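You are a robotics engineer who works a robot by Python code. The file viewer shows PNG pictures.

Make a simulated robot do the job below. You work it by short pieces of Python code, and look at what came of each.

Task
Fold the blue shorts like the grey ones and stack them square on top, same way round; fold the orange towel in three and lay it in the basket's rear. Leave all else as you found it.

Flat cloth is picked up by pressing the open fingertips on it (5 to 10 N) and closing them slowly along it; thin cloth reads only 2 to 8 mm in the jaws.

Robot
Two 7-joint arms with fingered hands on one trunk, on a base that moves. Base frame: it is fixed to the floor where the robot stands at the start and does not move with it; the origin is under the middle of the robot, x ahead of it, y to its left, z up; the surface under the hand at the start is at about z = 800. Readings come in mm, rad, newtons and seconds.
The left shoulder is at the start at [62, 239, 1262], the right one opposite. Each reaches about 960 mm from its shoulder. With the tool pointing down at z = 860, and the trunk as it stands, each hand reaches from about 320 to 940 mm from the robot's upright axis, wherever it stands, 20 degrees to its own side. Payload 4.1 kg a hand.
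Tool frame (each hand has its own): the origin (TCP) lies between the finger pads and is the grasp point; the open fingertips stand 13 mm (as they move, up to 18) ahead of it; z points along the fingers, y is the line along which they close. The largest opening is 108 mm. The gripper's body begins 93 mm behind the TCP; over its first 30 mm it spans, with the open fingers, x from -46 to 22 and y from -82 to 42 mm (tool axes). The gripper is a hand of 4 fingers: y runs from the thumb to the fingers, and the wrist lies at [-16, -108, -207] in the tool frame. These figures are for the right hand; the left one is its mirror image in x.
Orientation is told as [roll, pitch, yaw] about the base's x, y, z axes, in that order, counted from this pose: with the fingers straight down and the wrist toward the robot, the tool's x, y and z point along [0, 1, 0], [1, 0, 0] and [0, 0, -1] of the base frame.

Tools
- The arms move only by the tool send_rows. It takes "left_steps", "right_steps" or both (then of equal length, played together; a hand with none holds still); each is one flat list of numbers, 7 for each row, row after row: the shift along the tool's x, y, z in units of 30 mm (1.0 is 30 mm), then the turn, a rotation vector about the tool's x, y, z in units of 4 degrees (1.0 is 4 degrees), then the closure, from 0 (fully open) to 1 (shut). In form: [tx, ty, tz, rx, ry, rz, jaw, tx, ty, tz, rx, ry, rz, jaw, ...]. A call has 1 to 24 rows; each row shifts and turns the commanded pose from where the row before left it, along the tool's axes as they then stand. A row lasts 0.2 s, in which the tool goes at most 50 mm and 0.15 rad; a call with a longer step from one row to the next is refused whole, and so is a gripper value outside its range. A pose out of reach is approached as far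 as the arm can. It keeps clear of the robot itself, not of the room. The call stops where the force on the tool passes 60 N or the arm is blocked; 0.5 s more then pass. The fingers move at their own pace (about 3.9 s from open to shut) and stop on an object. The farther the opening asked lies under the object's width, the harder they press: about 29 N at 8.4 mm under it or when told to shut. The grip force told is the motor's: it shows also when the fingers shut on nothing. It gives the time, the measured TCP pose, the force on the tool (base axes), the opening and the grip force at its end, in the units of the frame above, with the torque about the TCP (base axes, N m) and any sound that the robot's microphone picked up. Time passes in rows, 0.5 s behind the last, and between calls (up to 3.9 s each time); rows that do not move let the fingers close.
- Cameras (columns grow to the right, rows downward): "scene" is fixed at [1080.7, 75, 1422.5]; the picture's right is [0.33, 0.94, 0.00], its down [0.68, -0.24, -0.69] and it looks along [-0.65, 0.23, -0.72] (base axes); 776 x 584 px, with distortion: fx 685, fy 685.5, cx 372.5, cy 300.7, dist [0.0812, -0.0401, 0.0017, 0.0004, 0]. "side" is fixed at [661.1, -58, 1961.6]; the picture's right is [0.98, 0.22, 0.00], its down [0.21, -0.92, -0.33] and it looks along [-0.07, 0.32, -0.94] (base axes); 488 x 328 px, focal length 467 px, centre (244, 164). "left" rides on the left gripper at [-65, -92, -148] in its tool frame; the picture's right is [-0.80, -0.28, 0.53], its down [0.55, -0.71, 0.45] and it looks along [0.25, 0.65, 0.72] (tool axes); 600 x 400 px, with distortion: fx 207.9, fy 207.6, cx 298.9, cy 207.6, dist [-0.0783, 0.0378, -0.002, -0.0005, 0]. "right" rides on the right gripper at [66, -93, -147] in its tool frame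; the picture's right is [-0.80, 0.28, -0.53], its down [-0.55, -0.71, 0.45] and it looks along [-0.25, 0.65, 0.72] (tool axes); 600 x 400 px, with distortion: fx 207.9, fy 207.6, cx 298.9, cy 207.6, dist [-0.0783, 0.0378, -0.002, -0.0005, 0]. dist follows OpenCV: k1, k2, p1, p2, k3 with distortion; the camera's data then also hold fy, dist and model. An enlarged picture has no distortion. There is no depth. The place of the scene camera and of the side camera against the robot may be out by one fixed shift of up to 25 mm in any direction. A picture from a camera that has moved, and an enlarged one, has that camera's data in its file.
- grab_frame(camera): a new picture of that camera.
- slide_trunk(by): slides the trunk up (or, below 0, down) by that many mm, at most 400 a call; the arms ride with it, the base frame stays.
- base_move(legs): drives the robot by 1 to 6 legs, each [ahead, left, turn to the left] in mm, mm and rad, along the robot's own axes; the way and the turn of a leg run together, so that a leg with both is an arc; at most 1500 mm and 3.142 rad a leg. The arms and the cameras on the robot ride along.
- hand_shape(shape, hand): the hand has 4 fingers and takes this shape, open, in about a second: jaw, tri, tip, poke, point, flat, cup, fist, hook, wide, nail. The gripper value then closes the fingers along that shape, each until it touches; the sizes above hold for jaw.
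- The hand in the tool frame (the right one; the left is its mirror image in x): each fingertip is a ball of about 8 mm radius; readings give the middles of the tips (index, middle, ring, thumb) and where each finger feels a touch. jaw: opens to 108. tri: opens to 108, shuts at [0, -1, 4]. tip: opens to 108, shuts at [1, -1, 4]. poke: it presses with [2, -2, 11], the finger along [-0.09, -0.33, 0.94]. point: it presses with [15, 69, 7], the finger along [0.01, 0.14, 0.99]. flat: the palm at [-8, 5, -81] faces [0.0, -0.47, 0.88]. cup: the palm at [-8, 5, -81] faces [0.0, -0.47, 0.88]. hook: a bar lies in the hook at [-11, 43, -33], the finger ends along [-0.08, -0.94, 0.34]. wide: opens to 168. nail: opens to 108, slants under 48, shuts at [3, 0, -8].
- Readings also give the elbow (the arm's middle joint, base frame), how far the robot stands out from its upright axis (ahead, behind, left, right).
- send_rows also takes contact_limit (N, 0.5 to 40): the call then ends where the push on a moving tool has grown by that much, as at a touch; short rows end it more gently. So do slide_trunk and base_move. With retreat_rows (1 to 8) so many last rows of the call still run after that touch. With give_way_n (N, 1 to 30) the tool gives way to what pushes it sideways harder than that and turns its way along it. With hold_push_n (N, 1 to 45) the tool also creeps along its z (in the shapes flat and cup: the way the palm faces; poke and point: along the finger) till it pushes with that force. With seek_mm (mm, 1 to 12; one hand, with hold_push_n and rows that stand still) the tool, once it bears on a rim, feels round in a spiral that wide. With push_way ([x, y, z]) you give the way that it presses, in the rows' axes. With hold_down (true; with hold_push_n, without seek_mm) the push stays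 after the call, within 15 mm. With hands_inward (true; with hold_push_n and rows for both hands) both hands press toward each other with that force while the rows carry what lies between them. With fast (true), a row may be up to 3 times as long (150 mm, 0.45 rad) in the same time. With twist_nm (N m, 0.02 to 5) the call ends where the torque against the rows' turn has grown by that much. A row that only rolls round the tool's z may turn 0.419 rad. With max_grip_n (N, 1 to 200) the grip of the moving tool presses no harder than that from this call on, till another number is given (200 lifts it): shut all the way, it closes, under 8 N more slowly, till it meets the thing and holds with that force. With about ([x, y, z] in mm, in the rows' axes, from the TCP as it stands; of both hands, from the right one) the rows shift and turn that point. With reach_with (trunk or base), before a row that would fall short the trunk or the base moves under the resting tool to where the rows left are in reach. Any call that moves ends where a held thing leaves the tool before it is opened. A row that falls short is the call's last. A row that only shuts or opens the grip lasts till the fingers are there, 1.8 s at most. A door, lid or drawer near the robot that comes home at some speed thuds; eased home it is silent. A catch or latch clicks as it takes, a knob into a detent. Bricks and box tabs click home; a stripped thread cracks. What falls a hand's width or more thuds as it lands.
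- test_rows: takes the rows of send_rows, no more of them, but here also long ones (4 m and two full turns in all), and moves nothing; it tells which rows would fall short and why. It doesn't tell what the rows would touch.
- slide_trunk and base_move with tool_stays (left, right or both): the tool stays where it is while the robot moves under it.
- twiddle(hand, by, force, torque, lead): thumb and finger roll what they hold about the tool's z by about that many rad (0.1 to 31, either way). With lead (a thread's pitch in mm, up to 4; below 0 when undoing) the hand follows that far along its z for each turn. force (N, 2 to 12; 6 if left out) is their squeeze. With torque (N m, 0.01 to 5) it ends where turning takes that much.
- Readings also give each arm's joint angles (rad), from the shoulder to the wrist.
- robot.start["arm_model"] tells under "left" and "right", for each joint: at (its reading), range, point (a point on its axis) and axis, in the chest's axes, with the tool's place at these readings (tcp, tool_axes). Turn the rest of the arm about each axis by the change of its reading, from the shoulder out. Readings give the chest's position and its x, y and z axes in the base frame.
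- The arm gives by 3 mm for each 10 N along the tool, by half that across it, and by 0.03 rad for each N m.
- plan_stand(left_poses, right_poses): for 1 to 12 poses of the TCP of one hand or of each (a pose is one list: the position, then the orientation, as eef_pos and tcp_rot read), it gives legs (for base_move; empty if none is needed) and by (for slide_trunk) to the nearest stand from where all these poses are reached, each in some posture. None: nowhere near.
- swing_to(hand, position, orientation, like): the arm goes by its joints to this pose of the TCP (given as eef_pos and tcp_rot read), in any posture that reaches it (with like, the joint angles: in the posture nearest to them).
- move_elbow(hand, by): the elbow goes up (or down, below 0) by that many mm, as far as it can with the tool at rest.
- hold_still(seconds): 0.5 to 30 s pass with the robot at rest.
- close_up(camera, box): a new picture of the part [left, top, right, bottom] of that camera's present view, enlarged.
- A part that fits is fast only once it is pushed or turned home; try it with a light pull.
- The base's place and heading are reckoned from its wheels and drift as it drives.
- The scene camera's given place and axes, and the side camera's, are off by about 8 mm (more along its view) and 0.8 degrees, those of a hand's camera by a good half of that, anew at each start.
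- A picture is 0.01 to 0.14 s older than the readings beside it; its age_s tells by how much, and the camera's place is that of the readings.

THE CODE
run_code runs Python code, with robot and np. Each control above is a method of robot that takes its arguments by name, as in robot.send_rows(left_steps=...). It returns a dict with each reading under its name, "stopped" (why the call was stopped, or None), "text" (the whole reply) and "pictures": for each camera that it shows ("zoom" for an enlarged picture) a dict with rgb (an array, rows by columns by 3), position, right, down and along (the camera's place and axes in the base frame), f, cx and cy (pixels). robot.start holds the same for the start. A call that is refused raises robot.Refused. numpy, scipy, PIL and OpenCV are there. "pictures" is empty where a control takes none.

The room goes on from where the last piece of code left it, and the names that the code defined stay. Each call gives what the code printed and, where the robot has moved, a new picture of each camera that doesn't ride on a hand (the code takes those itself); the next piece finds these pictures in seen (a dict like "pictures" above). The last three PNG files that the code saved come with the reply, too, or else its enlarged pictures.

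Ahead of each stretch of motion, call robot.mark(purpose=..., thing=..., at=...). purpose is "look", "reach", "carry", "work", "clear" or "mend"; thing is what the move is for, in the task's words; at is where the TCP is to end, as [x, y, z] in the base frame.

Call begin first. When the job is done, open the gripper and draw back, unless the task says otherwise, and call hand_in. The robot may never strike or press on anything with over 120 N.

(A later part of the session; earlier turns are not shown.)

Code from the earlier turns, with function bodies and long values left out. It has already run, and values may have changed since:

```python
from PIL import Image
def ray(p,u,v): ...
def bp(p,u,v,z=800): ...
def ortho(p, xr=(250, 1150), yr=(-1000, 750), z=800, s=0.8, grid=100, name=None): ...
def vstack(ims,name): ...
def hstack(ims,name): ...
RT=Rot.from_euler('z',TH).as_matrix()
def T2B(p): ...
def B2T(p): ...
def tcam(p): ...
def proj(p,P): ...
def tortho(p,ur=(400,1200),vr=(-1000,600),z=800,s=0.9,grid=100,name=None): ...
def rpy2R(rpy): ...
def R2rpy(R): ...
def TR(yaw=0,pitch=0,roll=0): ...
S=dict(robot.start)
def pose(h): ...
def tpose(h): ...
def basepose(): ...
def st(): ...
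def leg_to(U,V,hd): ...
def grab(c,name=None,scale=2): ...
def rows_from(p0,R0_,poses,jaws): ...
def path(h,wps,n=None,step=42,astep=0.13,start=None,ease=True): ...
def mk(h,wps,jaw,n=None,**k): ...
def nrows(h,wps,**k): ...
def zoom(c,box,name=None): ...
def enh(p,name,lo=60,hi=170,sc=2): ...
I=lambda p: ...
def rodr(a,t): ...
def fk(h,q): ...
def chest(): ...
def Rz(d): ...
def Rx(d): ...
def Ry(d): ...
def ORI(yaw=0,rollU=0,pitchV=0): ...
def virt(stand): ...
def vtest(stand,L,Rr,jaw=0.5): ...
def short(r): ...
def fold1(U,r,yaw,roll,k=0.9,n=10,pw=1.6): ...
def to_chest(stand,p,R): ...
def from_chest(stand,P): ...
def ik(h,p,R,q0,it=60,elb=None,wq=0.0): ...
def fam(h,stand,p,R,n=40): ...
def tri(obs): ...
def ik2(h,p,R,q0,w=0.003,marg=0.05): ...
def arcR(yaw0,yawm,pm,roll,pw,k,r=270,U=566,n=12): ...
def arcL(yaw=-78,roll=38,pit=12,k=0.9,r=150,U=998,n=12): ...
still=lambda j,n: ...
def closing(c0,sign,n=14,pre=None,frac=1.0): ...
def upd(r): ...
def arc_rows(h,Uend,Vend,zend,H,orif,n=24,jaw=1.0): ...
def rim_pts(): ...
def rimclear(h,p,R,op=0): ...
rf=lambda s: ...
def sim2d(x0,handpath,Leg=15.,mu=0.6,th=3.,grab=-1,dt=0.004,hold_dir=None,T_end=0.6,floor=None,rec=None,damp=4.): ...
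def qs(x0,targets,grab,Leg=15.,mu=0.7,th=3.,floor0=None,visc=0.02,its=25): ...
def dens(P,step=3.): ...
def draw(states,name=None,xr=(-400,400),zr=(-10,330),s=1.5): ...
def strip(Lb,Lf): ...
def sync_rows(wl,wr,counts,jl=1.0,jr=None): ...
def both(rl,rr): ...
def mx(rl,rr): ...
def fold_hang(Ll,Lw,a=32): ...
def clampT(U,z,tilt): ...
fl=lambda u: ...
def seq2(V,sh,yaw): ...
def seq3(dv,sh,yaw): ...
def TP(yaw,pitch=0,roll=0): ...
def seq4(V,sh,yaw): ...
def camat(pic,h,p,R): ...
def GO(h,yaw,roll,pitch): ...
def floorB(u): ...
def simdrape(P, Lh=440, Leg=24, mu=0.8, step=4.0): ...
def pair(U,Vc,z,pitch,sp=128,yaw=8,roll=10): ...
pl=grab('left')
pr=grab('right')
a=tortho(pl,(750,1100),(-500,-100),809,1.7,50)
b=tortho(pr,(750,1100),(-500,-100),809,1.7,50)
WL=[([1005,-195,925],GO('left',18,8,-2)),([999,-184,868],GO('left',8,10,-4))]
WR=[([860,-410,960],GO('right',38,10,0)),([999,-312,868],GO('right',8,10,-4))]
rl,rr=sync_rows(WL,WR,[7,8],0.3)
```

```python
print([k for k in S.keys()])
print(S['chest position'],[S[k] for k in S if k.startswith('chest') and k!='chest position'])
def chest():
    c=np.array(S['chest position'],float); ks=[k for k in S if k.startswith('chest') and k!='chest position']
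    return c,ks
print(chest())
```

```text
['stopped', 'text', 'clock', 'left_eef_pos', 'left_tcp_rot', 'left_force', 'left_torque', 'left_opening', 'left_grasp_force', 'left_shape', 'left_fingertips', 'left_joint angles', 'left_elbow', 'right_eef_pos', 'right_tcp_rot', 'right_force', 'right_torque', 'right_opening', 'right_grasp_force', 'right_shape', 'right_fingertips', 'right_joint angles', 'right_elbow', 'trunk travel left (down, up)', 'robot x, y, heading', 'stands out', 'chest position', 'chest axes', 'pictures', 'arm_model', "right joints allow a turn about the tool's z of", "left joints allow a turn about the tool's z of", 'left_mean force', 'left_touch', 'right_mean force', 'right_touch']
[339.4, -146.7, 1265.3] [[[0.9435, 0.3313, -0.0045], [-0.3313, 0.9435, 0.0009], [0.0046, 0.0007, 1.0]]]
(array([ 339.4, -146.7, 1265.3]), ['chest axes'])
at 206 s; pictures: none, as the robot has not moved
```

```python
print(S['trunk travel left (down, up)'])
def toch(p,R):
    c=np.array(S['chest position'],float); A=np.array(S['chest axes'],float)
    return A@(T2B(p)-c),A@R
def fromch(P):
    c=np.array(S['chest position'],float); A=np.array(S['chest axes'],float)
    return B2T(np.asarray(P)@A+c)
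qr=np.array(S['right_joint angles']); ql=np.array(S['left_joint angles'])
print(fromch(fk('right',qr)[0]),fromch(fk('left',ql)[0]))
tg=([985,-330,900],GO('right',12,10,-4))
for q0 in [ql,np.array([1.4,0.5,-1.8,1.5,0.8,-0.8,0.9]),np.array([1.2,0.4,-1.5,1.5,-2.3,0.8,-2.2]),qr]:
    q,e,pts=ik2('right',*toch(*tg),q0); print(q.round(2),round(e,1),fromch(pts[3]).round())
    for s in np.linspace(0,1,6):
        P,Q,pt,_=fk('right',qr+(q-qr)*s); print('   ',fromch(P).round(),'wrist',fromch(pt[5]).round(),'elbow',fromch(pt[3]).round())
```

```text
[-772.0, 168.0]
[ 713.41427748 -480.7731433   986.2412069 ] [1013.22578484 -238.74468674  967.74321132]
[ 1.3   0.78 -1.69  1.64  0.76 -0.68  1.48] 0.0 [ 702. -656. 1229.]
    [ 713. -481.  986.] wrist [ 704. -621. 1174.] elbow [ 591. -735. 1468.]
    [ 746. -343. 1056.] wrist [ 718. -550. 1163.] elbow [ 628. -718. 1435.]
    [ 870. -281. 1129.] wrist [ 749. -478. 1165.] elbow [ 660. -702. 1393.]
    [ 995. -312. 1111.] wrist [ 798. -426. 1167.] elbow [ 684. -686. 1343.]
    [1030. -350. 1006.] wrist [ 854. -403. 1152.] elbow [ 698. -671. 1288.]
    [ 985. -330.  900.] wrist [ 896. -404. 1104.] elbow [ 702. -656. 1229.]
[ 1.21  0.77 -1.54  1.64  0.76 -0.77  1.37] 0.0 [ 693. -661. 1200.]
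    [ 713. -481.  986.] wrist [ 704. -621. 1174.] elbow [ 591. -735. 1468.]
    [ 743. -334. 1061.] wrist [ 719. -544. 1162.] elbow [ 630. -718. 1431.]
    [ 868. -268. 1144.] wrist [ 749. -469. 1164.] elbow [ 662. -703. 1383.]
    [ 999. -303. 1131.] wrist [ 798. -416. 1169.] elbow [ 684. -688. 1327.]
    [1038. -348. 1017.] wrist [ 854. -398. 1154.] elbow [ 695. -675. 1265.]
    [ 985. -330.  900.] wrist [ 896. -404. 1104.] elbow [ 693. -661. 1200.]
[ 1.21  0.74 -1.34  1.3  -1.99  0.75 -2.32] 0.0 [ 699. -652. 1204.]
    [ 713. -481.  986.] wrist [ 704. -621. 1174.] elbow [ 591. -735. 1468.]
    [ 817. -443.  971.] wrist [ 759. -572. 1158.] elbow [ 632. -716. 1432.]
    [ 899. -401.  961.] wrist [ 803. -516. 1141.] elbow [ 665. -698. 1385.]
    [ 955. -366.  949.] wrist [ 838. -463. 1127.] elbow [ 688. -682. 1329.]
    [ 984. -342.  929.] wrist [ 868. -422. 1117.] elbow [ 700. -666. 1268.]
    [ 985. -330.  900.] wrist [ 896. -404. 1104.] elbow [ 699. -652. 1204.]
[ 1.64  0.65 -2.12  1.28 -1.6   0.3  -2.12] 0.0 [ 730. -583. 1328.]
    [ 713. -481.  986.] wrist [ 704. -621. 1174.] elbow [ 591. -735. 1468.]
    [ 795. -467.  971.] wrist [ 751. -593. 1163.] elbow [ 628. -707. 1453.]
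    [ 867. -446.  956.] wrist [ 795. -555. 1150.] elbow [ 661. -678. 1430.]
    [ 923. -416.  939.] wrist [ 834. -509. 1135.] elbow [ 690. -647. 1401.]
    [ 963. -377.  920.] wrist [ 868. -457. 1119.] elbow [ 713. -616. 1366.]
    [ 985. -330.  900.] wrist [ 896. -404. 1104.] elbow [ 730. -583. 1328.]
at 206 s; pictures: none, as the robot has not moved
```

```python
def ikrel(h,ahead,left,z,R,cz,q0):
    b,hd=basepose(); dz=S['chest position'][2]-cz
    q,e,pts=ik2(h,*toch([b[0]+ahead,b[1]+left,z+dz],R),np.array(q0)); el=fromch(pts[3])-[b[0],b[1],dz]
    return q.round(2),round(e,1),el.round()
for ahead,z,pt in [(620,1370,25),(470,1100,10),(430,1100,10),(620,985,-15),(640,850,-25),(700,850,-25),(640,850,-35),(700,850,-35)]:
    for q0 in ([1.21,0.74,-1.34,1.3,-1.99,0.75,-2.32],[1.6,0.7,-2.0,1.3,-1.6,0.4,-2.1],[1.3,0.78,-1.69,1.64,0.76,-0.68,1.48]):
        print(ahead,z,pt,*ikrel('right',ahead,-64,z,GO('right',8,10,pt),1350,q0))
```

```text
620 1370 25 [ 1.66  1.06 -1.04  2.03 -2.17  1.29 -1.84] 0.0 [ 388. -459. 1483.]
620 1370 25 [ 2.16  1.1  -1.7   2.02 -2.1   0.95 -1.56] 0.0 [ 334. -429. 1607.]
620 1370 25 [ 1.75  1.12 -1.43  2.34  0.71 -1.24  1.73] 0.0 [ 375. -466. 1502.]
470 1100 10 [ 1.12  0.88 -1.1   2.45 -2.56  1.56 -1.55] 0.0 [ 401. -458. 1290.]
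470 1100 10 [ 1.57  0.89 -1.58  2.44 -2.55  1.39 -1.15] 0.0 [ 432. -415. 1422.]
470 1100 10 [ 1.99  0.7  -2.52  2.46  0.02 -1.11  2.77] 37.4 [ 433. -326. 1533.]
430 1100 10 [ 2.04  0.58 -2.04  2.46 -2.53  1.25 -0.58] 30.4 [ 434. -261. 1553.]
430 1100 10 [ 2.04  0.57 -2.04  2.46 -2.53  1.25 -0.58] 30.4 [ 434. -260. 1554.]
430 1100 10 [ 1.95  0.68 -2.52  2.46 -0.01 -1.11  2.79] 79.4 [ 440. -321. 1519.]
620 985 -15 [ 1.23  0.78 -1.37  1.54 -1.97  0.95 -2.08] 0.0 [ 429. -416. 1298.]
620 985 -15 [ 1.66  0.7  -2.05  1.52 -1.67  0.5  -1.9 ] 0.0 [ 458. -349. 1427.]
620 985 -15 [ 1.34  0.82 -1.71  1.9   0.88 -0.86  1.62] 0.0 [ 433. -418. 1331.]
640 850 -25 [ 1.05  0.55 -1.35  1.05 -1.79  0.87 -2.47] 0.0 [ 424. -357. 1205.]
640 850 -25 [ 1.29  0.54 -1.89  1.05 -1.34  0.58 -2.47] 0.0 [ 456. -331. 1275.]
640 850 -25 [ 1.19  0.59 -1.73  1.46  1.15 -0.72  1.3 ] 0.0 [ 441. -359. 1249.]
700 850 -25 [ 1.06  0.41 -1.23  0.7  -1.71  0.91 -2.75] 0.0 [ 432. -304. 1193.]
700 850 -25 [ 1.22  0.43 -1.75  0.71 -1.21  0.71 -2.77] 0.0 [ 452. -297. 1238.]
700 850 -25 [ 1.17  0.48 -1.59  1.16  1.33 -0.78  0.99] 0.0 [ 445. -318. 1228.]
640 850 -35 [ 1.04  0.46 -1.27  0.83 -1.65  1.04 -2.66] 0.0 [ 427. -325. 1191.]
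640 850 -35 [ 1.23  0.48 -1.78  0.85 -1.17  0.81 -2.7 ] 0.0 [ 451. -315. 1245.]
640 850 -35 [ 1.14  0.52 -1.55  1.28  1.43 -0.91  0.99] 0.0 [ 440. -336. 1227.]
700 850 -35 [ 1.11  0.28 -1.2   0.38 -1.57  1.07 -2.95] 5.2 [ 439. -250. 1196.]
700 850 -35 [ 1.11  0.28 -1.23  0.38 -1.54  1.06 -2.95] 5.2 [ 440. -250. 1196.]
700 850 -35 [ 1.13  0.34 -1.37  0.86  1.49 -1.02  0.68] 0.0 [ 443. -270. 1206.]
at 206 s; pictures: none, as the robot has not moved
```

```python
robot.mark(purpose='reach',thing='blue shorts',at=T2B([999,-184,815]).tolist())
rl,_=sync_rows(WL,None,[4,4],0.3); print(mx(rl,None))
r=upd(robot.send_rows(left_steps=rl)); 
robot.mark(purpose='reach',thing='blue shorts',at=T2B([999,-312,815]).tolist())
r=upd(robot.swing_to(hand='right',position=T2B([997,-314,872]).tolist(),orientation=R2rpy(GO('right',8,10,-4)).tolist(),like=[1.17,0.68,-1.34,1.2,-1.95,0.75,-2.35])); st()
pl=grab('left','l.png'); pr=grab('right','r.png')
a=tortho(pl,(850,1100),(-450,-100),809,1.8,50); b=tortho(pr,(850,1100),(-450,-100),809,1.8,50)
hstack([a if isinstance(a,Image.Image) else Image.fromarray(a), b if isinstance(b,Image.Image) else Image.fromarray(b)],'o.png')
```

```text
[(17, np.float64(5.5))]
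t 210.7 stopped None base (array([ 266.2, -247.5]), np.float64(0.05)) chest z 1266.8 out [810.0, 290.0, 460.0, 450.0]
left [ 999.1 -183.2  867.8] [-10.6   2.5  -8. ] F [ 1.2  0.  -0.4] open 76.4 grip 0.0 elbow [ 704.  132. 1202.] q [1.25, 0.686, -1.663, 1.538, 0.723, -0.71, 1.518]
right [ 996.9 -314.1  872.5] [10.5  2.7  8. ] F [-0.4 -0.4  1.5] open 76.7 grip 0.1 elbow [ 704. -624. 1193.] q [1.204, 0.67, -1.356, 1.222, -2.053, 0.75, -2.238]
at 211 s; pictures: scene, side, l.png, r.png, o.png
```

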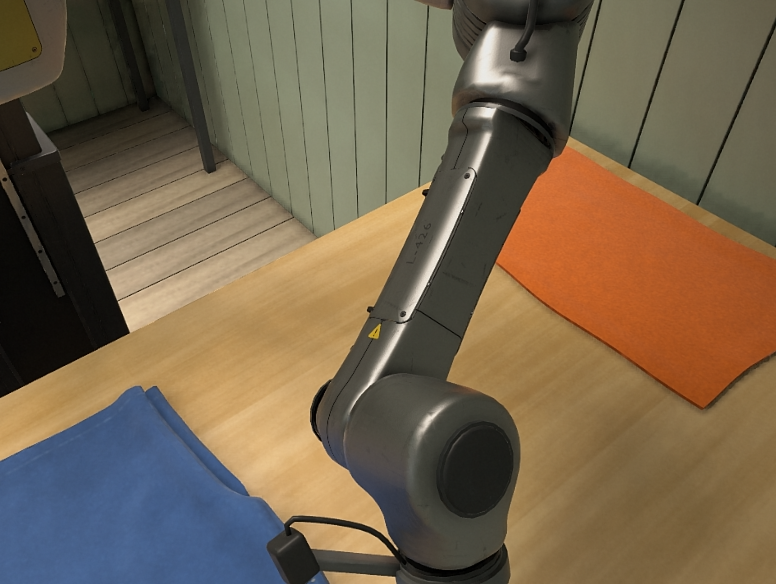

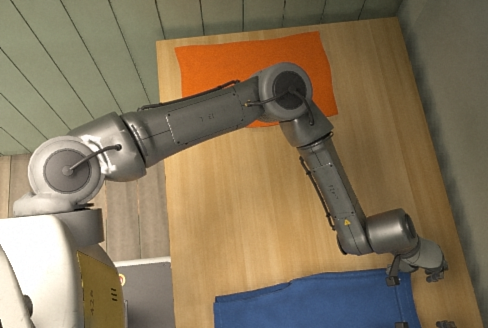

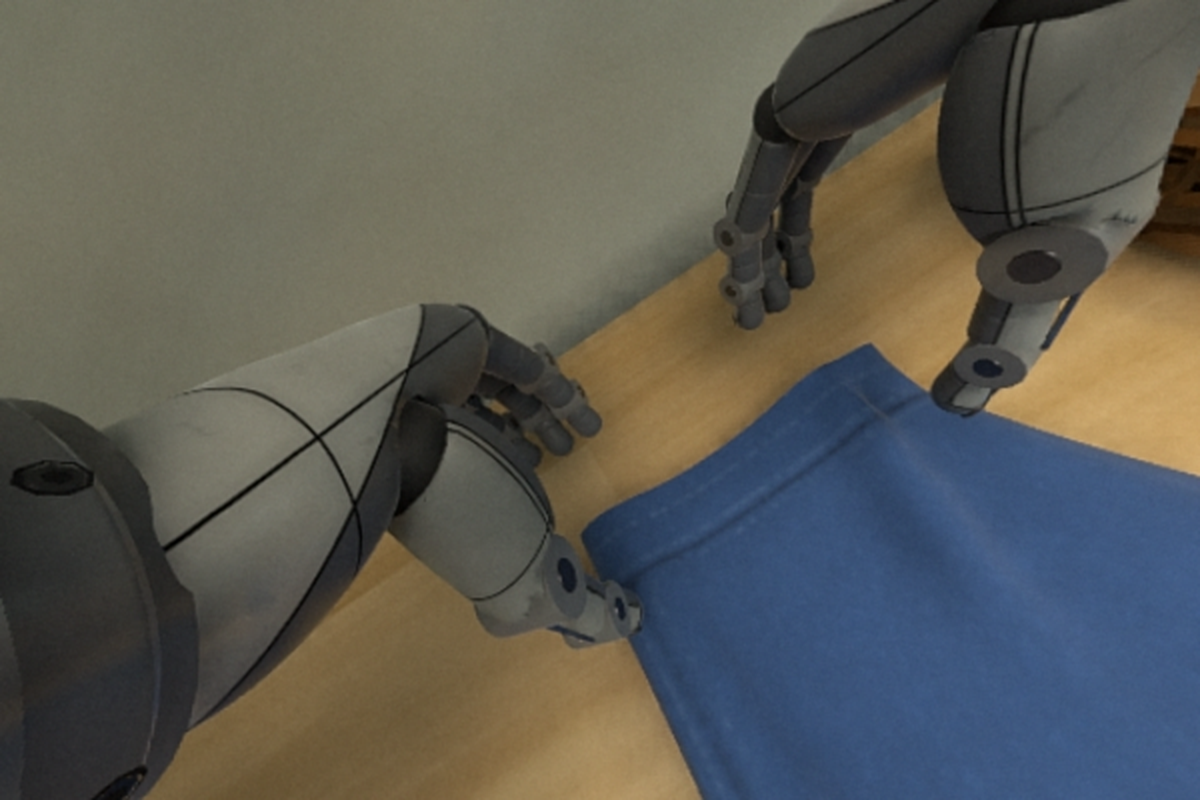

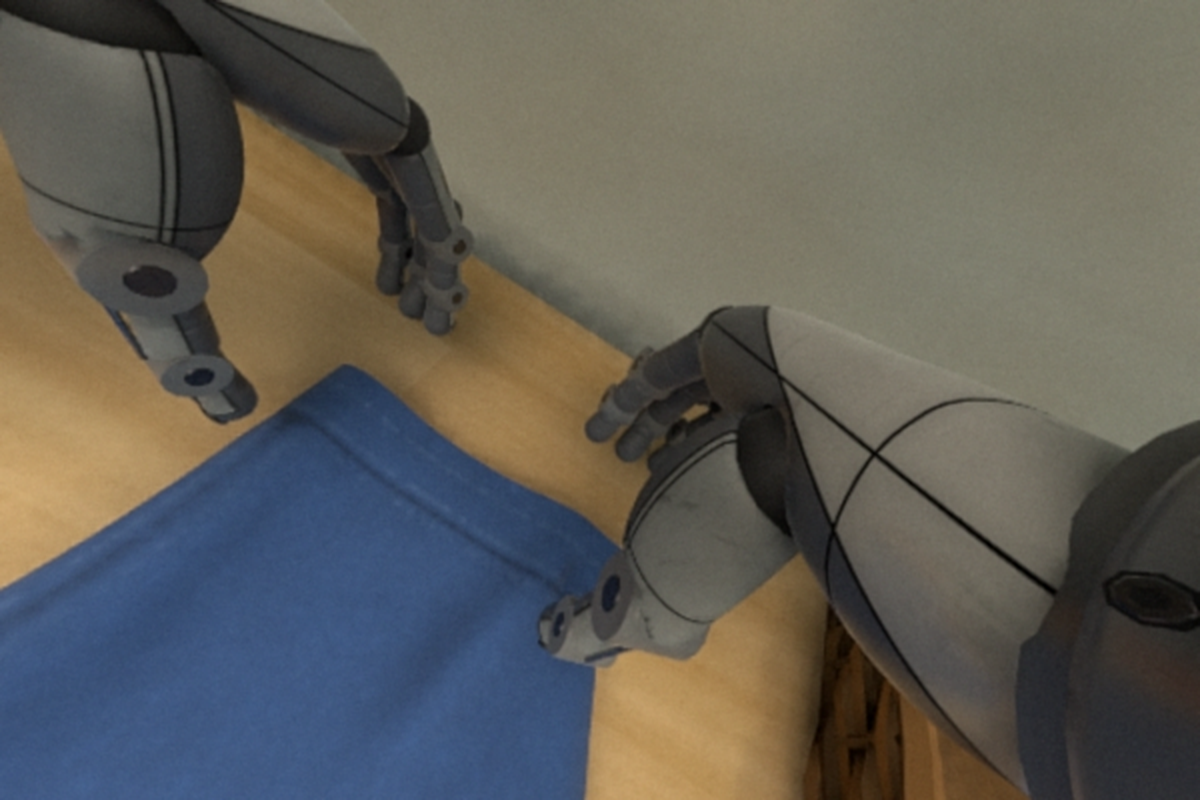

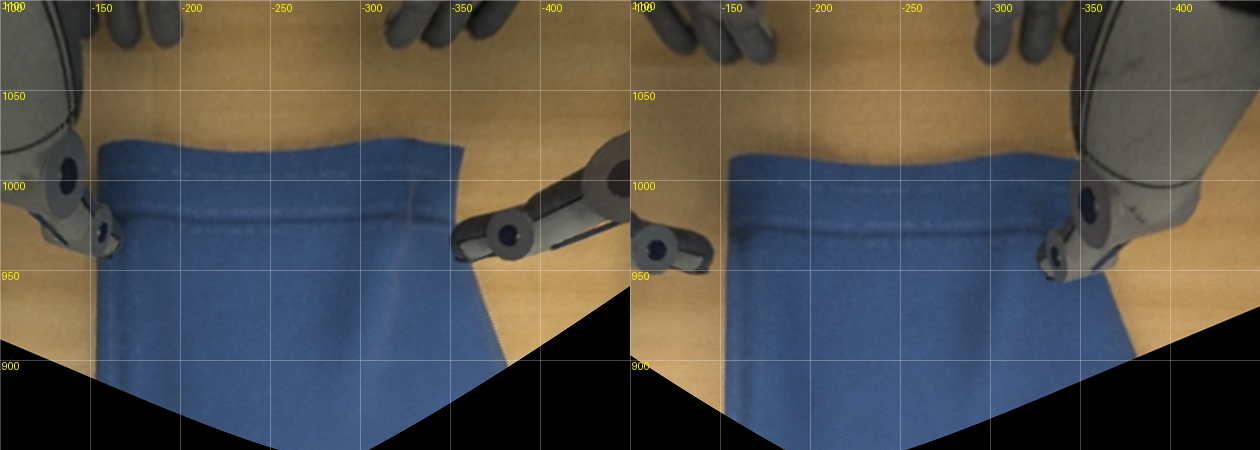

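```python
print(S['right_fingertips'],S['left_fingertips'])
robot.mark(purpose='reach',thing='blue shorts',at=T2B([993,-312,817]).tolist())
WL=[([993,-186,826],GO('left',8,10,-4))]; WR=[([993,-312,826],GO('right',8,10,-4))]
rl,rr=sync_rows(WL,WR,[5],[0.3,0.4])
r=upd(robot.send_rows(**both(rl,rr)))
r=upd(robot.send_rows(left_steps=still(0.4,6),right_steps=still(0.4,6),hold_push_n=5)); st()
print(r['text'])
zl=zoom('left',[250,130,450,330]); zr=zoom('right',[150,130,350,330]); hstack([I(zl),I(zr)],'h.png')
```

```text
[[9.3, 45.2, 4.4], [-10.7, 44.1, 3.9], [-27.3, 46.1, 0.0], [-5.5, -44.8, 3.3]] [[-9.4, 45.4, 4.3], [9.9, 45.0, 3.8], [26.6, 45.9, -0.2], [5.1, -44.8, 3.1]]
t 214.4 stopped None base (array([ 266.2, -247.5]), np.float64(0.17)) chest z 1266.9 out [800.0, 290.0, 450.0, 440.0]
left [ 993.1 -189.5  815.7] [-10.3   2.2  -7.9] F [-0.5  1.4  7. ] open 64.5 grip 0.0 elbow [ 695.  118. 1159.] q [1.152, 0.614, -1.648, 1.44, 0.621, -0.682, 1.534]
right [ 992.7 -310.6  819.4] [10.5  2.8  8. ] F [-0.1 -0.7  0.8] open 64.7 grip 0.2 elbow [ 701. -609. 1162.] q [1.145, 0.606, -1.379, 1.134, -2.094, 0.677, -2.241]
clock: 214.4
left_eef_pos: [1000.2, 147.6, 815.7]
left_tcp_rot: [-0.18, 0.038, 0.197]
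left_force: [-0.9, 1.2, 7.0]
left_mean force: [0.23, 0.65, 1.3]
left_torque: [0.17, -0.38, 0.18]
left_opening: 64.5
left_grasp_force: 0.0
left_shape: jaw
left_fingertips: [[-9.5, 40.0, 3.9], [10.1, 40.3, 3.1], [27.4, 39.8, 0.2], [4.6, -41.0, 3.0]]
left_touch: [-, [13.7, 38.5, 11.5], [30.5, 40.8, 9.0], -]
left_joint angles: [1.152, 0.614, -1.648, 1.44, 0.621, -0.682, 1.534]
left_elbow: [618.0, 340.0, 1159.0]
right_eef_pos: [1039.6, 33.1, 819.4]
right_tcp_rot: [0.183, 0.049, 0.475]
right_force: [0.1, -0.7, 0.8]
right_mean force: [-0.45, -1.02, 0.91]
right_torque: [0.02, -0.07, 0.04]
right_opening: 64.7
right_grasp_force: 0.2
right_shape: jaw
right_fingertips: [[8.0, 39.7, 3.8], [-9.8, 39.9, 4.0], [-27.4, 40.7, -0.2], [-3.8, -41.3, 3.8]]
right_joint angles: [1.145, 0.606, -1.379, 1.134, -2.094, 0.677, -2.241]
right_elbow: [862.0, -345.0, 1162.0]
left joints allow a turn about the tool's z of: [1.396, -0.873]
right joints allow a turn about the tool's z of: [1.571, -0.175]
trunk travel left (down, up): [-774.0, 166.0]
robot x, y, heading: [332.8, -146.2, 0.338]
stands out: [800.0, 290.0, 450.0, 440.0]
chest position: [338.7, -145.4, 1266.9]
chest axes: [[0.9435, 0.3314, -0.0043], [-0.3314, 0.9435, -0.0002], [0.004, 0.0017, 1.0]]
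at 214 s; pictures: scene, side, h.png
```

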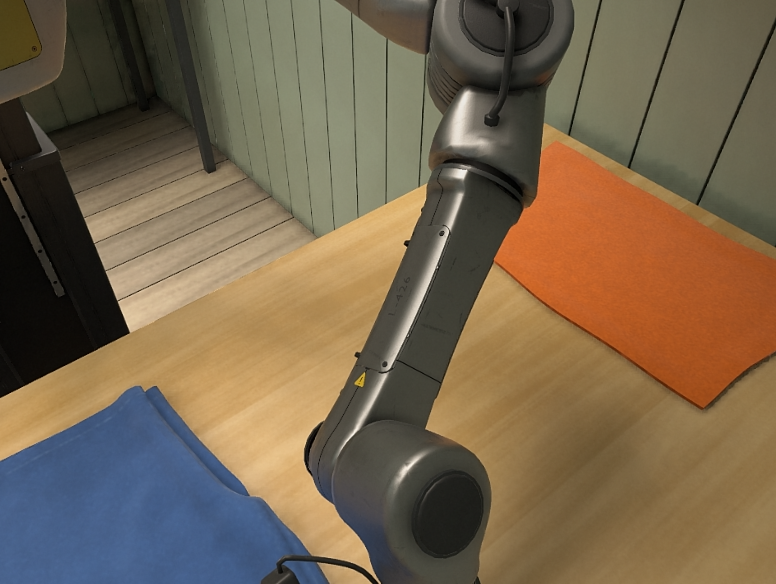

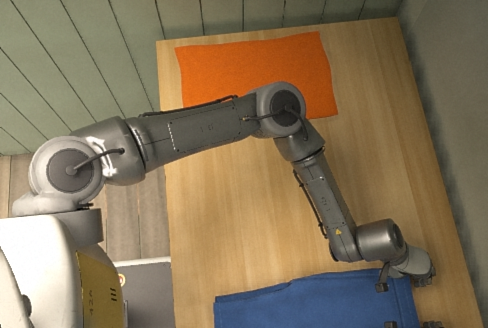

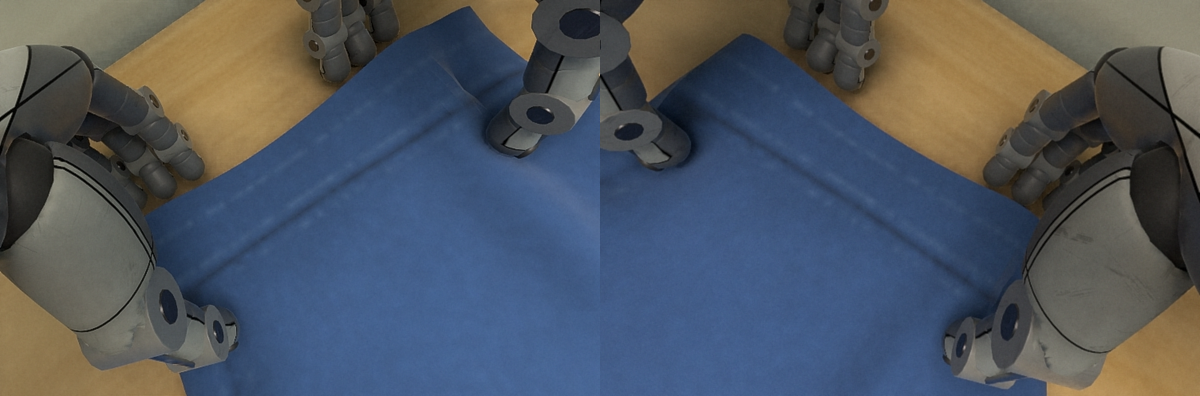

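```python
def pinchpose(h,Ut,Vt,c,pitch,pre=1.5,yaw=8,roll=10,zt=801):
    "TCP pose with the thumb (tool y=-yt) over Ut,Vt and the middle finger pressed on the table"
    R=GO(h,yaw,roll,pitch); M=RT.T@R; y=8+54*(1-c); s=1 if h=='right' else -1
    th=M@np.array([0,-y,0]); f=M@np.array([-10*s,y,4])
    return [Ut-th[0],Vt-th[1],zt+8-pre-f[2]],R
TH0={}
for h in ('left','right'):
    p,R=pose(h); TH0[h]=B2T(p+R@np.array([0,-40.4,0]))[:2]; print(h,TH0[h],pinchpose(h,*TH0[h],0.4,-4)[0])
def stage(cs,ps,ins):
    out={}
    for h in ('left','right'):
        s=1 if h=='right' else -1
        W=[pinchpose(h,TH0[h][0],TH0[h][1]+s*i,c,p) for c,p,i in zip(cs,ps,ins)]
        out[h+'_steps']=rows_from(*pose(h),[(T2B(a),b) for a,b in W],[float(c) for c in cs])
    return out
cs=[0.4]*4+list(np.linspace(0.4,0.72,9)[1:])+[0.72]*2; ps=[-3.2,-2.7,-2.7,-2.7]+list(np.linspace(-2.7,-4.2,9)[1:])+[-4.2]*2; ins=[0]*4+list(np.linspace(0,2,9)[1:])+[2]*2
robot.mark(purpose='work',thing='blue shorts',at=T2B([965,-316,815]).tolist())
r=upd(robot.send_rows(**stage(cs,ps,ins),hold_push_n=6)); st(); print(S['left_touch'],S['right_touch'])
zl=zoom('left',[250,130,450,330]); zr=zoom('right',[150,130,350,330]); hstack([I(zl),I(zr)],'h.png')
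```

```text
left [ 953.1195027  -183.98483142] [np.float64(993.0969849991291), np.float64(-189.5220048765768), np.float64(815.0588717851575)]
right [ 952.70186935 -316.25755919] [np.float64(992.679351646841), np.float64(-310.72038574119), np.float64(815.0588717851575)]
t 217.7 stopped None base (array([ 266.2, -247.5]), np.float64(0.05)) chest z 1266.9 out [780.0, 290.0, 460.0, 450.0]
left [ 976.9 -189.4  814.7] [-10.6   2.7  -7.8] F [2.2 0.5 4.5] open 21.8 grip 2.3 elbow [ 691.  128. 1156.] q [1.134, 0.637, -1.635, 1.497, 0.595, -0.714, 1.557]
right [ 976.6 -311.3  815.6] [10.5  2.   7.8] F [ 0.6 -1.   6.2] open 27.0 grip 1.7 elbow [ 697. -620. 1161.] q [1.133, 0.632, -1.384, 1.22, -2.183, 0.691, -2.136]
[None, None, [31.3, 15.0, 8.9], None] [None, [-13.5, 19.4, 11.6], [-31.5, 16.6, 9.3], None]
at 218 s; pictures: scene, side, h.png
```

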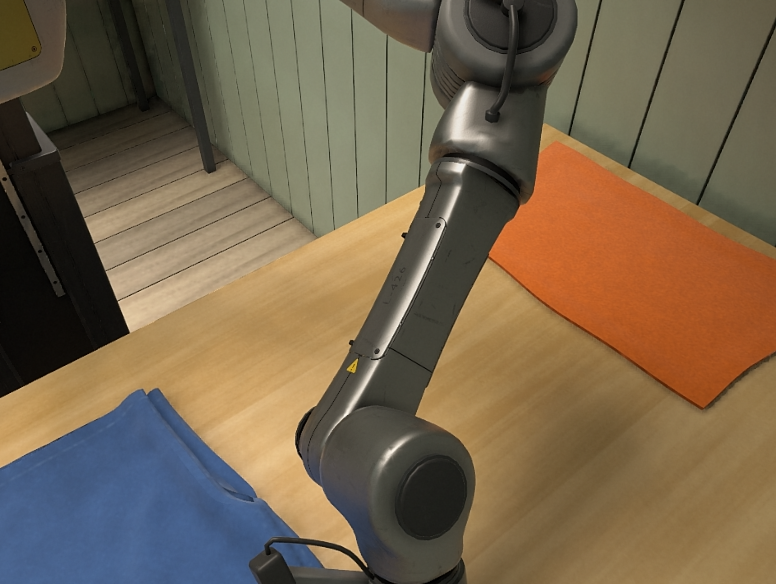

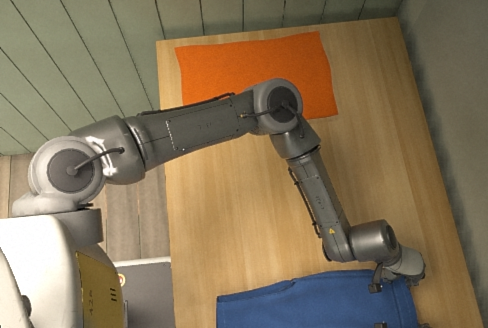

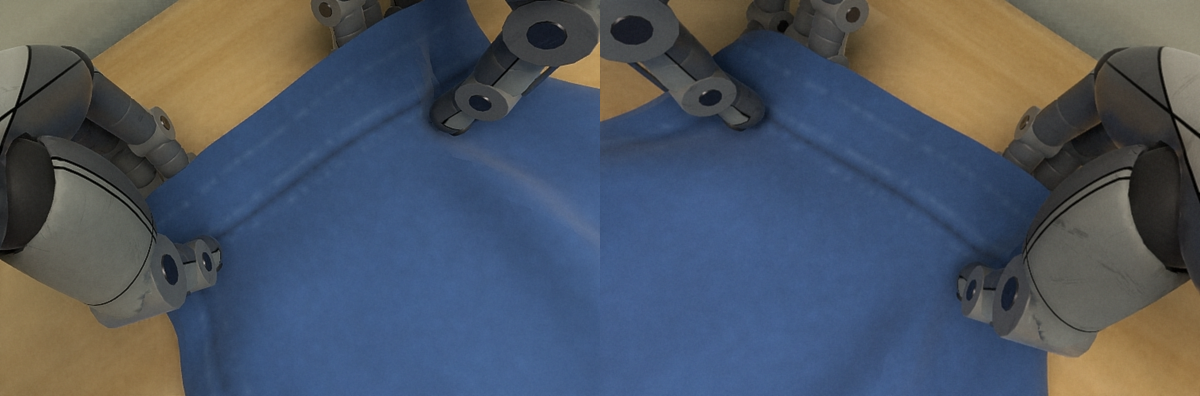

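```python
cs=list(np.linspace(0.76,1.0,6))+[1.0]*3
out={}
for h in ('left','right'):
    p,R=pose(h); M=RT.T@R
    rows=[]
    for i,c in enumerate(cs): rows+=[0,(-1.2/30 if i<6 else 0),(0.15/30 if i<6 else 0),0,0,0,float(c)]
    out[h+'_steps']=rows
r=upd(robot.send_rows(**out,hold_push_n=5,max_grip_n=22)); st(); print(S['left_touch'],S['right_touch']); print(S['left_fingertips'],S['right_fingertips'])
zl=zoom('left',[280,110,460,290]); zr=zoom('right',[140,110,320,290]); hstack([I(zl),I(zr)],'h.png')
zs=zoom('side',[360,260,440,328],'zs.png')
```

```text
t 220.3 stopped None base (array([ 266.2, -247.5]), np.float64(0.05)) chest z 1266.9 out [760.0, 290.0, 460.0, 450.0]
left [ 969.  -189.   815.7] [-10.8   2.9  -7.8] F [1.9 0.5 5.3] open 8.5 grip 21.9 elbow [ 689.  133. 1155.] q [1.124, 0.649, -1.628, 1.529, 0.579, -0.73, 1.567]
right [ 969.4 -311.6  815.9] [10.6  2.   7.8] F [0.2 0.2 6. ] open 9.5 grip 21.9 elbow [ 694. -624. 1162.] q [1.129, 0.642, -1.384, 1.253, -2.204, 0.702, -2.11]
None None
[[-10.7, 11.2, 3.9], [10.2, 13.1, 3.2], [28.0, 9.6, 0.9], [-2.0, -1.9, -0.4]] [[9.1, 12.8, 4.6], [-10.6, 12.8, 2.0], [-27.5, 9.0, 1.9], [2.7, -3.4, -0.1]]
at 220 s; pictures: scene, side, h.png, zs.png
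```

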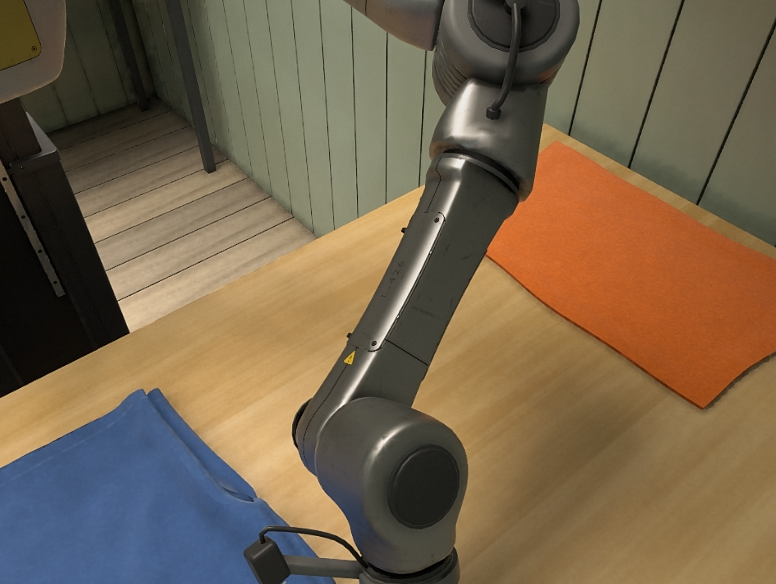

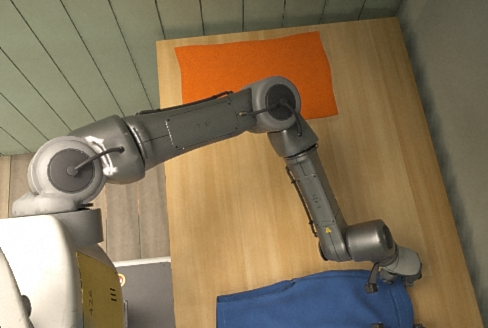

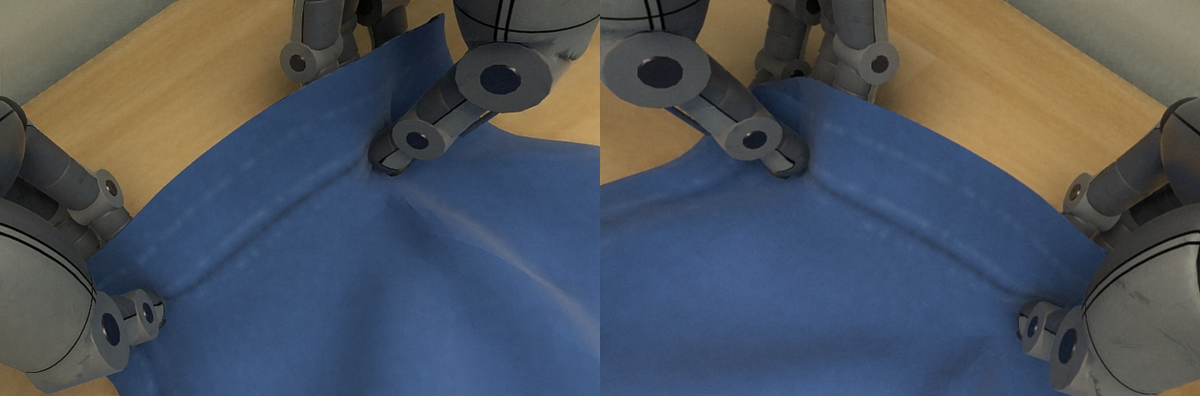

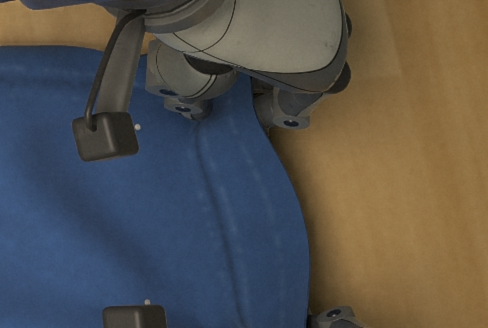

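```python
def pr_(U,Vc,z,pitch,sp=123,yaw=8,roll=10): return pair(U,Vc,z,pitch,sp,yaw,roll)
robot.mark(purpose='carry',thing='blue shorts',at=T2B([900,-311,1050]).tolist())
W=[pr_(964,-250,850,-2),pr_(900,-250,1050,8)]
rl,rr=sync_rows([w[0] for w in W],[w[1] for w in W],[3,8],1.0); print(mx(rl,rr), short(robot.test_rows(**both(rl,rr))))
r=upd(robot.send_rows(**both(rl,rr))); st()
pl=grab('left'); pr=grab('right'); hstack([I(pl),I(pr)],'h.png'); ps=grab('scene','s.png')
```

```text
[(36, np.float64(1.3)), (36, np.float64(1.3))] every row is in reach
t 223.8 stopped None base (array([ 266.2, -247.5]), np.float64(0.05)) chest z 1269.6 out [690.0, 290.0, 530.0, 510.0]
left [ 899.3 -188.5 1047.6] [-8.8 -8.9 -7.9] F [-0.7 -1.4 -1.8] open 1.6 grip 9.6 elbow [ 673.  204. 1274.] q [1.33, 0.942, -1.503, 2.18, 0.529, -1.141, 1.726]
right [ 900.2 -311.4 1048.2] [ 8.6 -8.6  7.7] F [-0.7 -1.4 -0.1] open 2.6 grip 9.7 elbow [ 680. -694. 1291.] q [1.361, 0.937, -1.246, 1.92, -2.295, 1.108, -1.785]
at 224 s; pictures: scene, side, h.png, s.png
```

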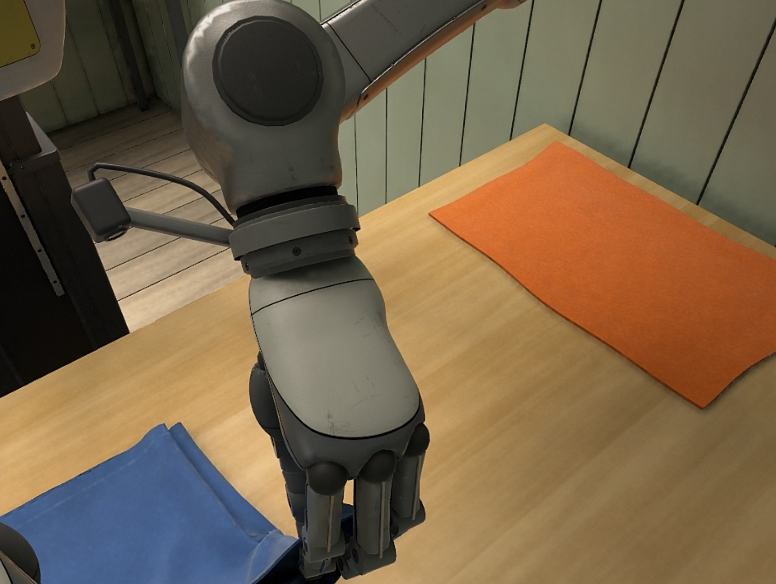

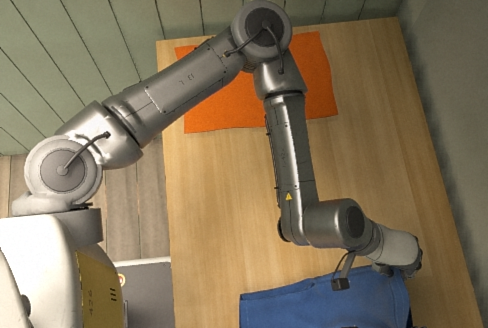

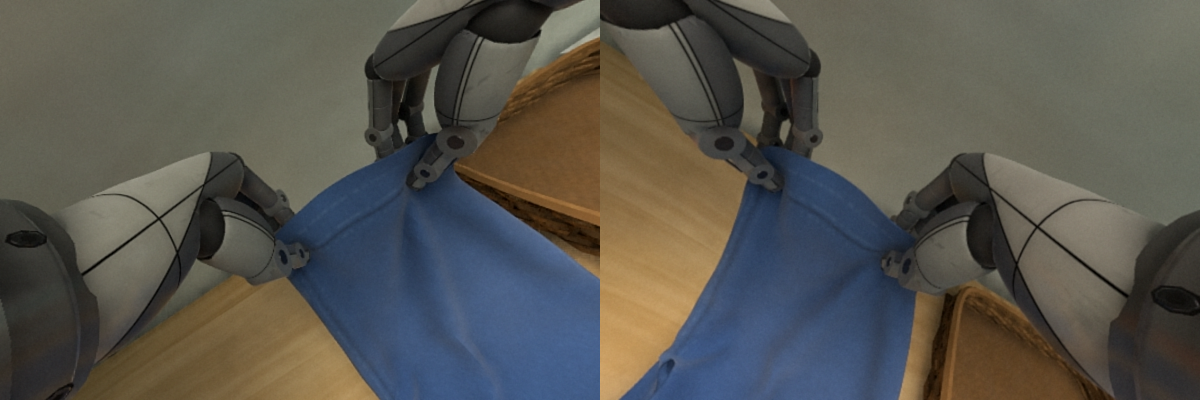

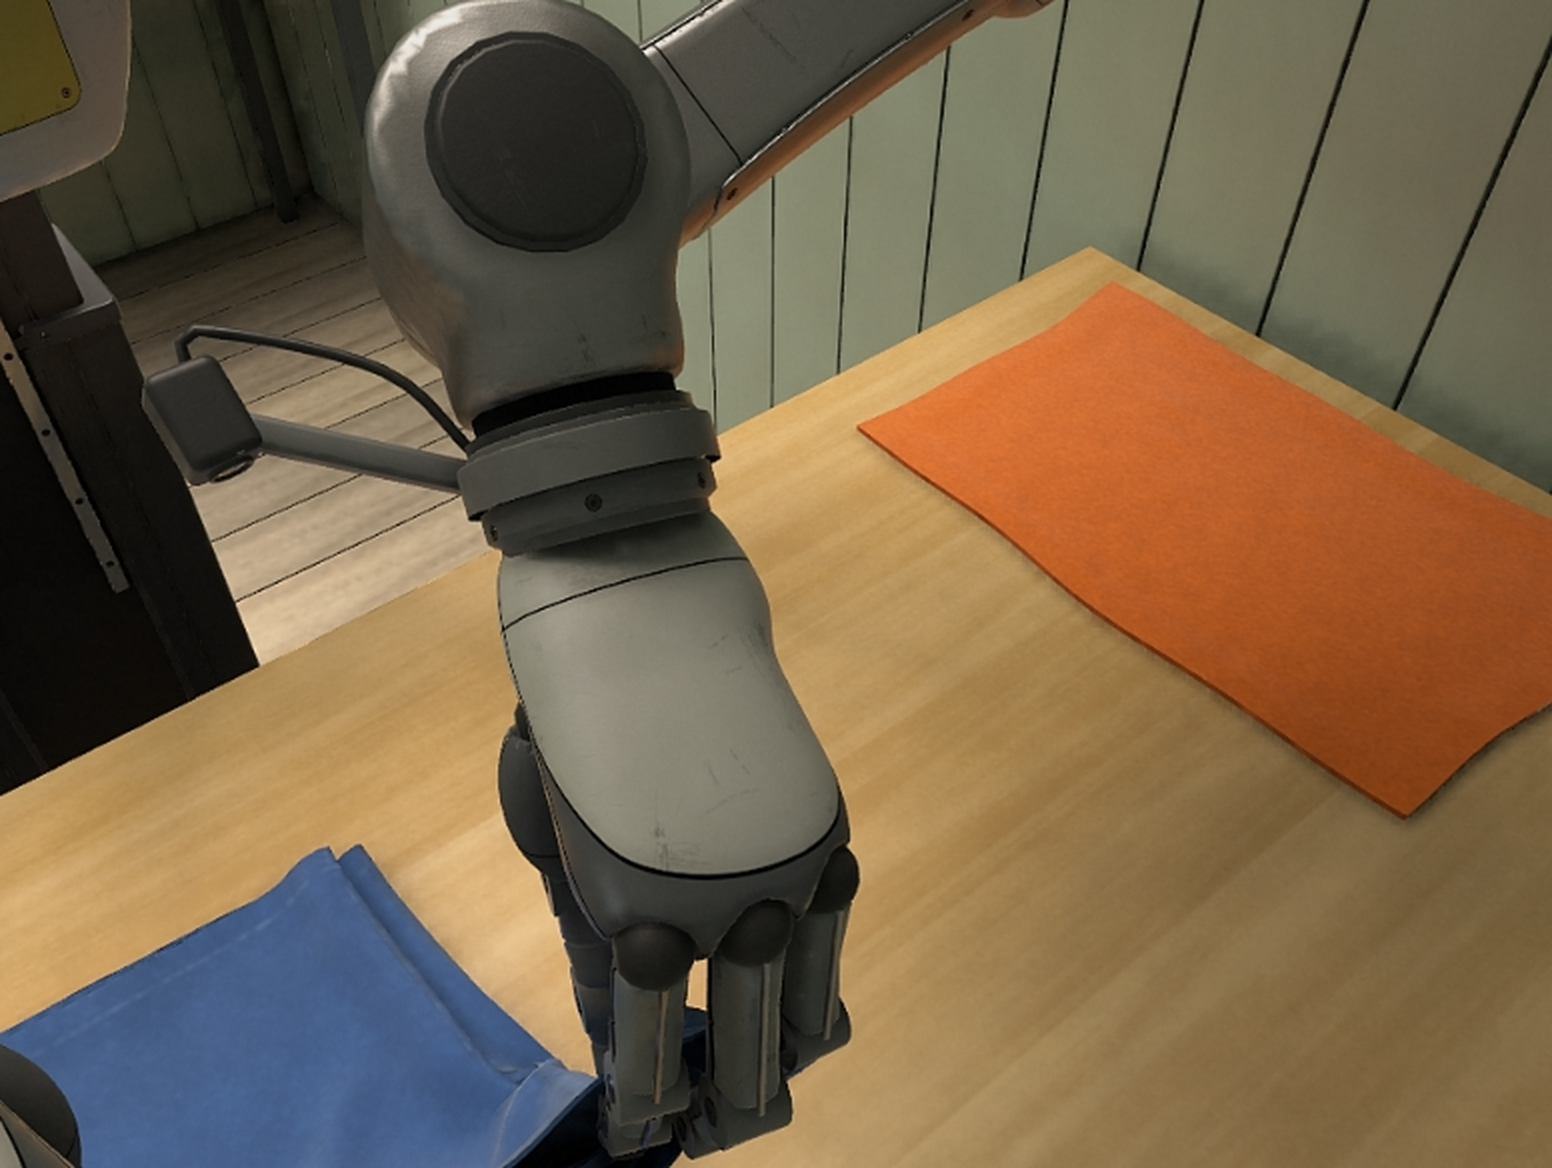

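```python
z1=zoom('scene',[220,450,400,584],'z1.png'); z2=zoom('side',[370,260,450,328],'z2.png')
zl=zoom('left',[330,90,510,210]); zr=zoom('right',[110,100,290,220]); hstack([I(zl),I(zr)],'h.png')
print(S['left_touch'],S['right_touch']); print(S['left_fingertips'],S['right_fingertips'])
```

```text
None None
[[-9.5, 9.7, 4.8], [8.5, 9.6, 3.9], [27.6, 4.6, 0.9], [-2.2, -2.9, 2.1]] [[10.8, 10.6, 4.7], [-10.5, 10.4, 4.7], [-28.0, 6.3, -0.5], [1.5, -6.6, 2.3]]
at 224 s; pictures: z1.png, z2.png, h.png
```

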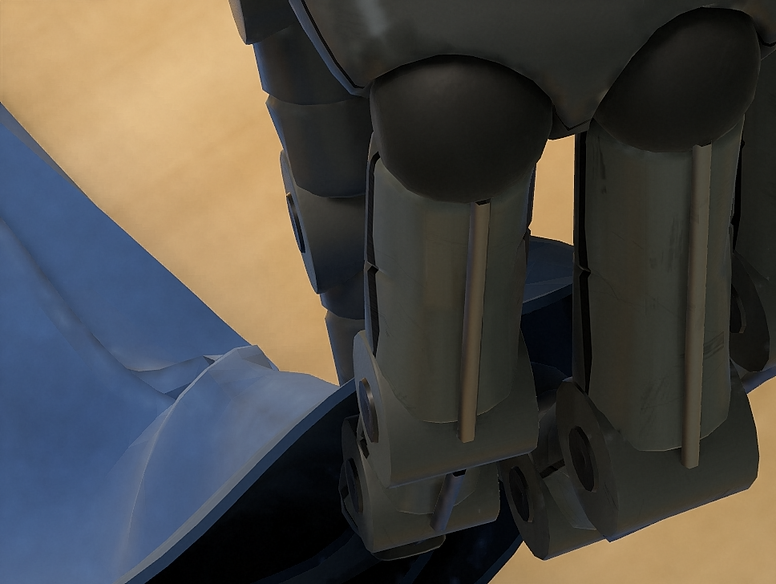

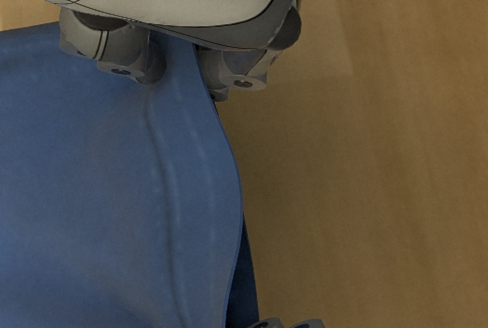

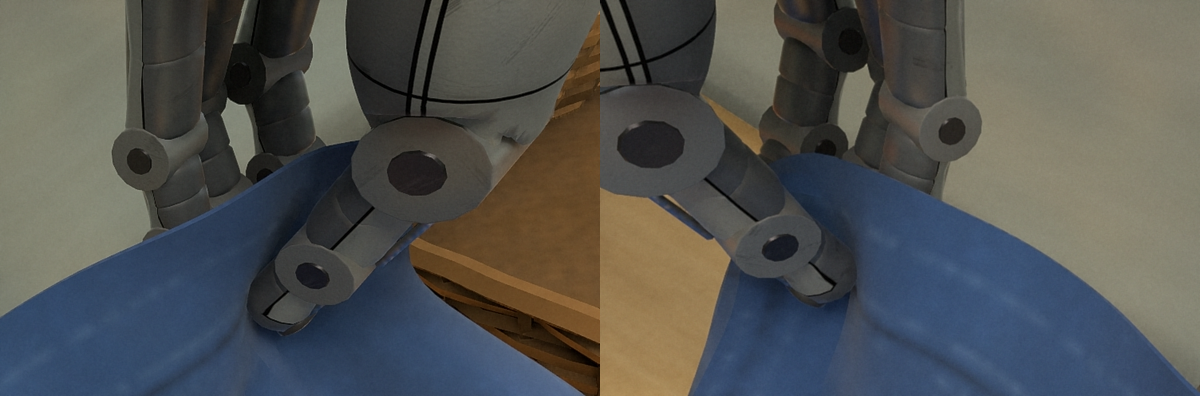

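```python
for uv in [(140,386),(143,390),(165,424),(156,387),(180,422)]: print(uv,B2T(bp(ps,*uv,806)).round())
a=tortho(pl,(600,1100),(-550,-100),806,1.2,50); b=tortho(pr,(600,1100),(-550,-100),806,1.2,50)
hstack([a if isinstance(a,Image.Image) else Image.fromarray(a), b if isinstance(b,Image.Image) else Image.fromarray(b)],'o.png')
enh(pl,'l.png',20,150); enh(pr,'r.png',20,170)
```

```text
(140, 386) [ 524. -199.  806.]
(143, 390) [ 531. -199.  806.]
(165, 424) [ 587. -200.  806.]
(156, 387) [ 536. -186.  806.]
(180, 422) [ 594. -187.  806.]
at 224 s; pictures: o.png, l.png, r.png
```

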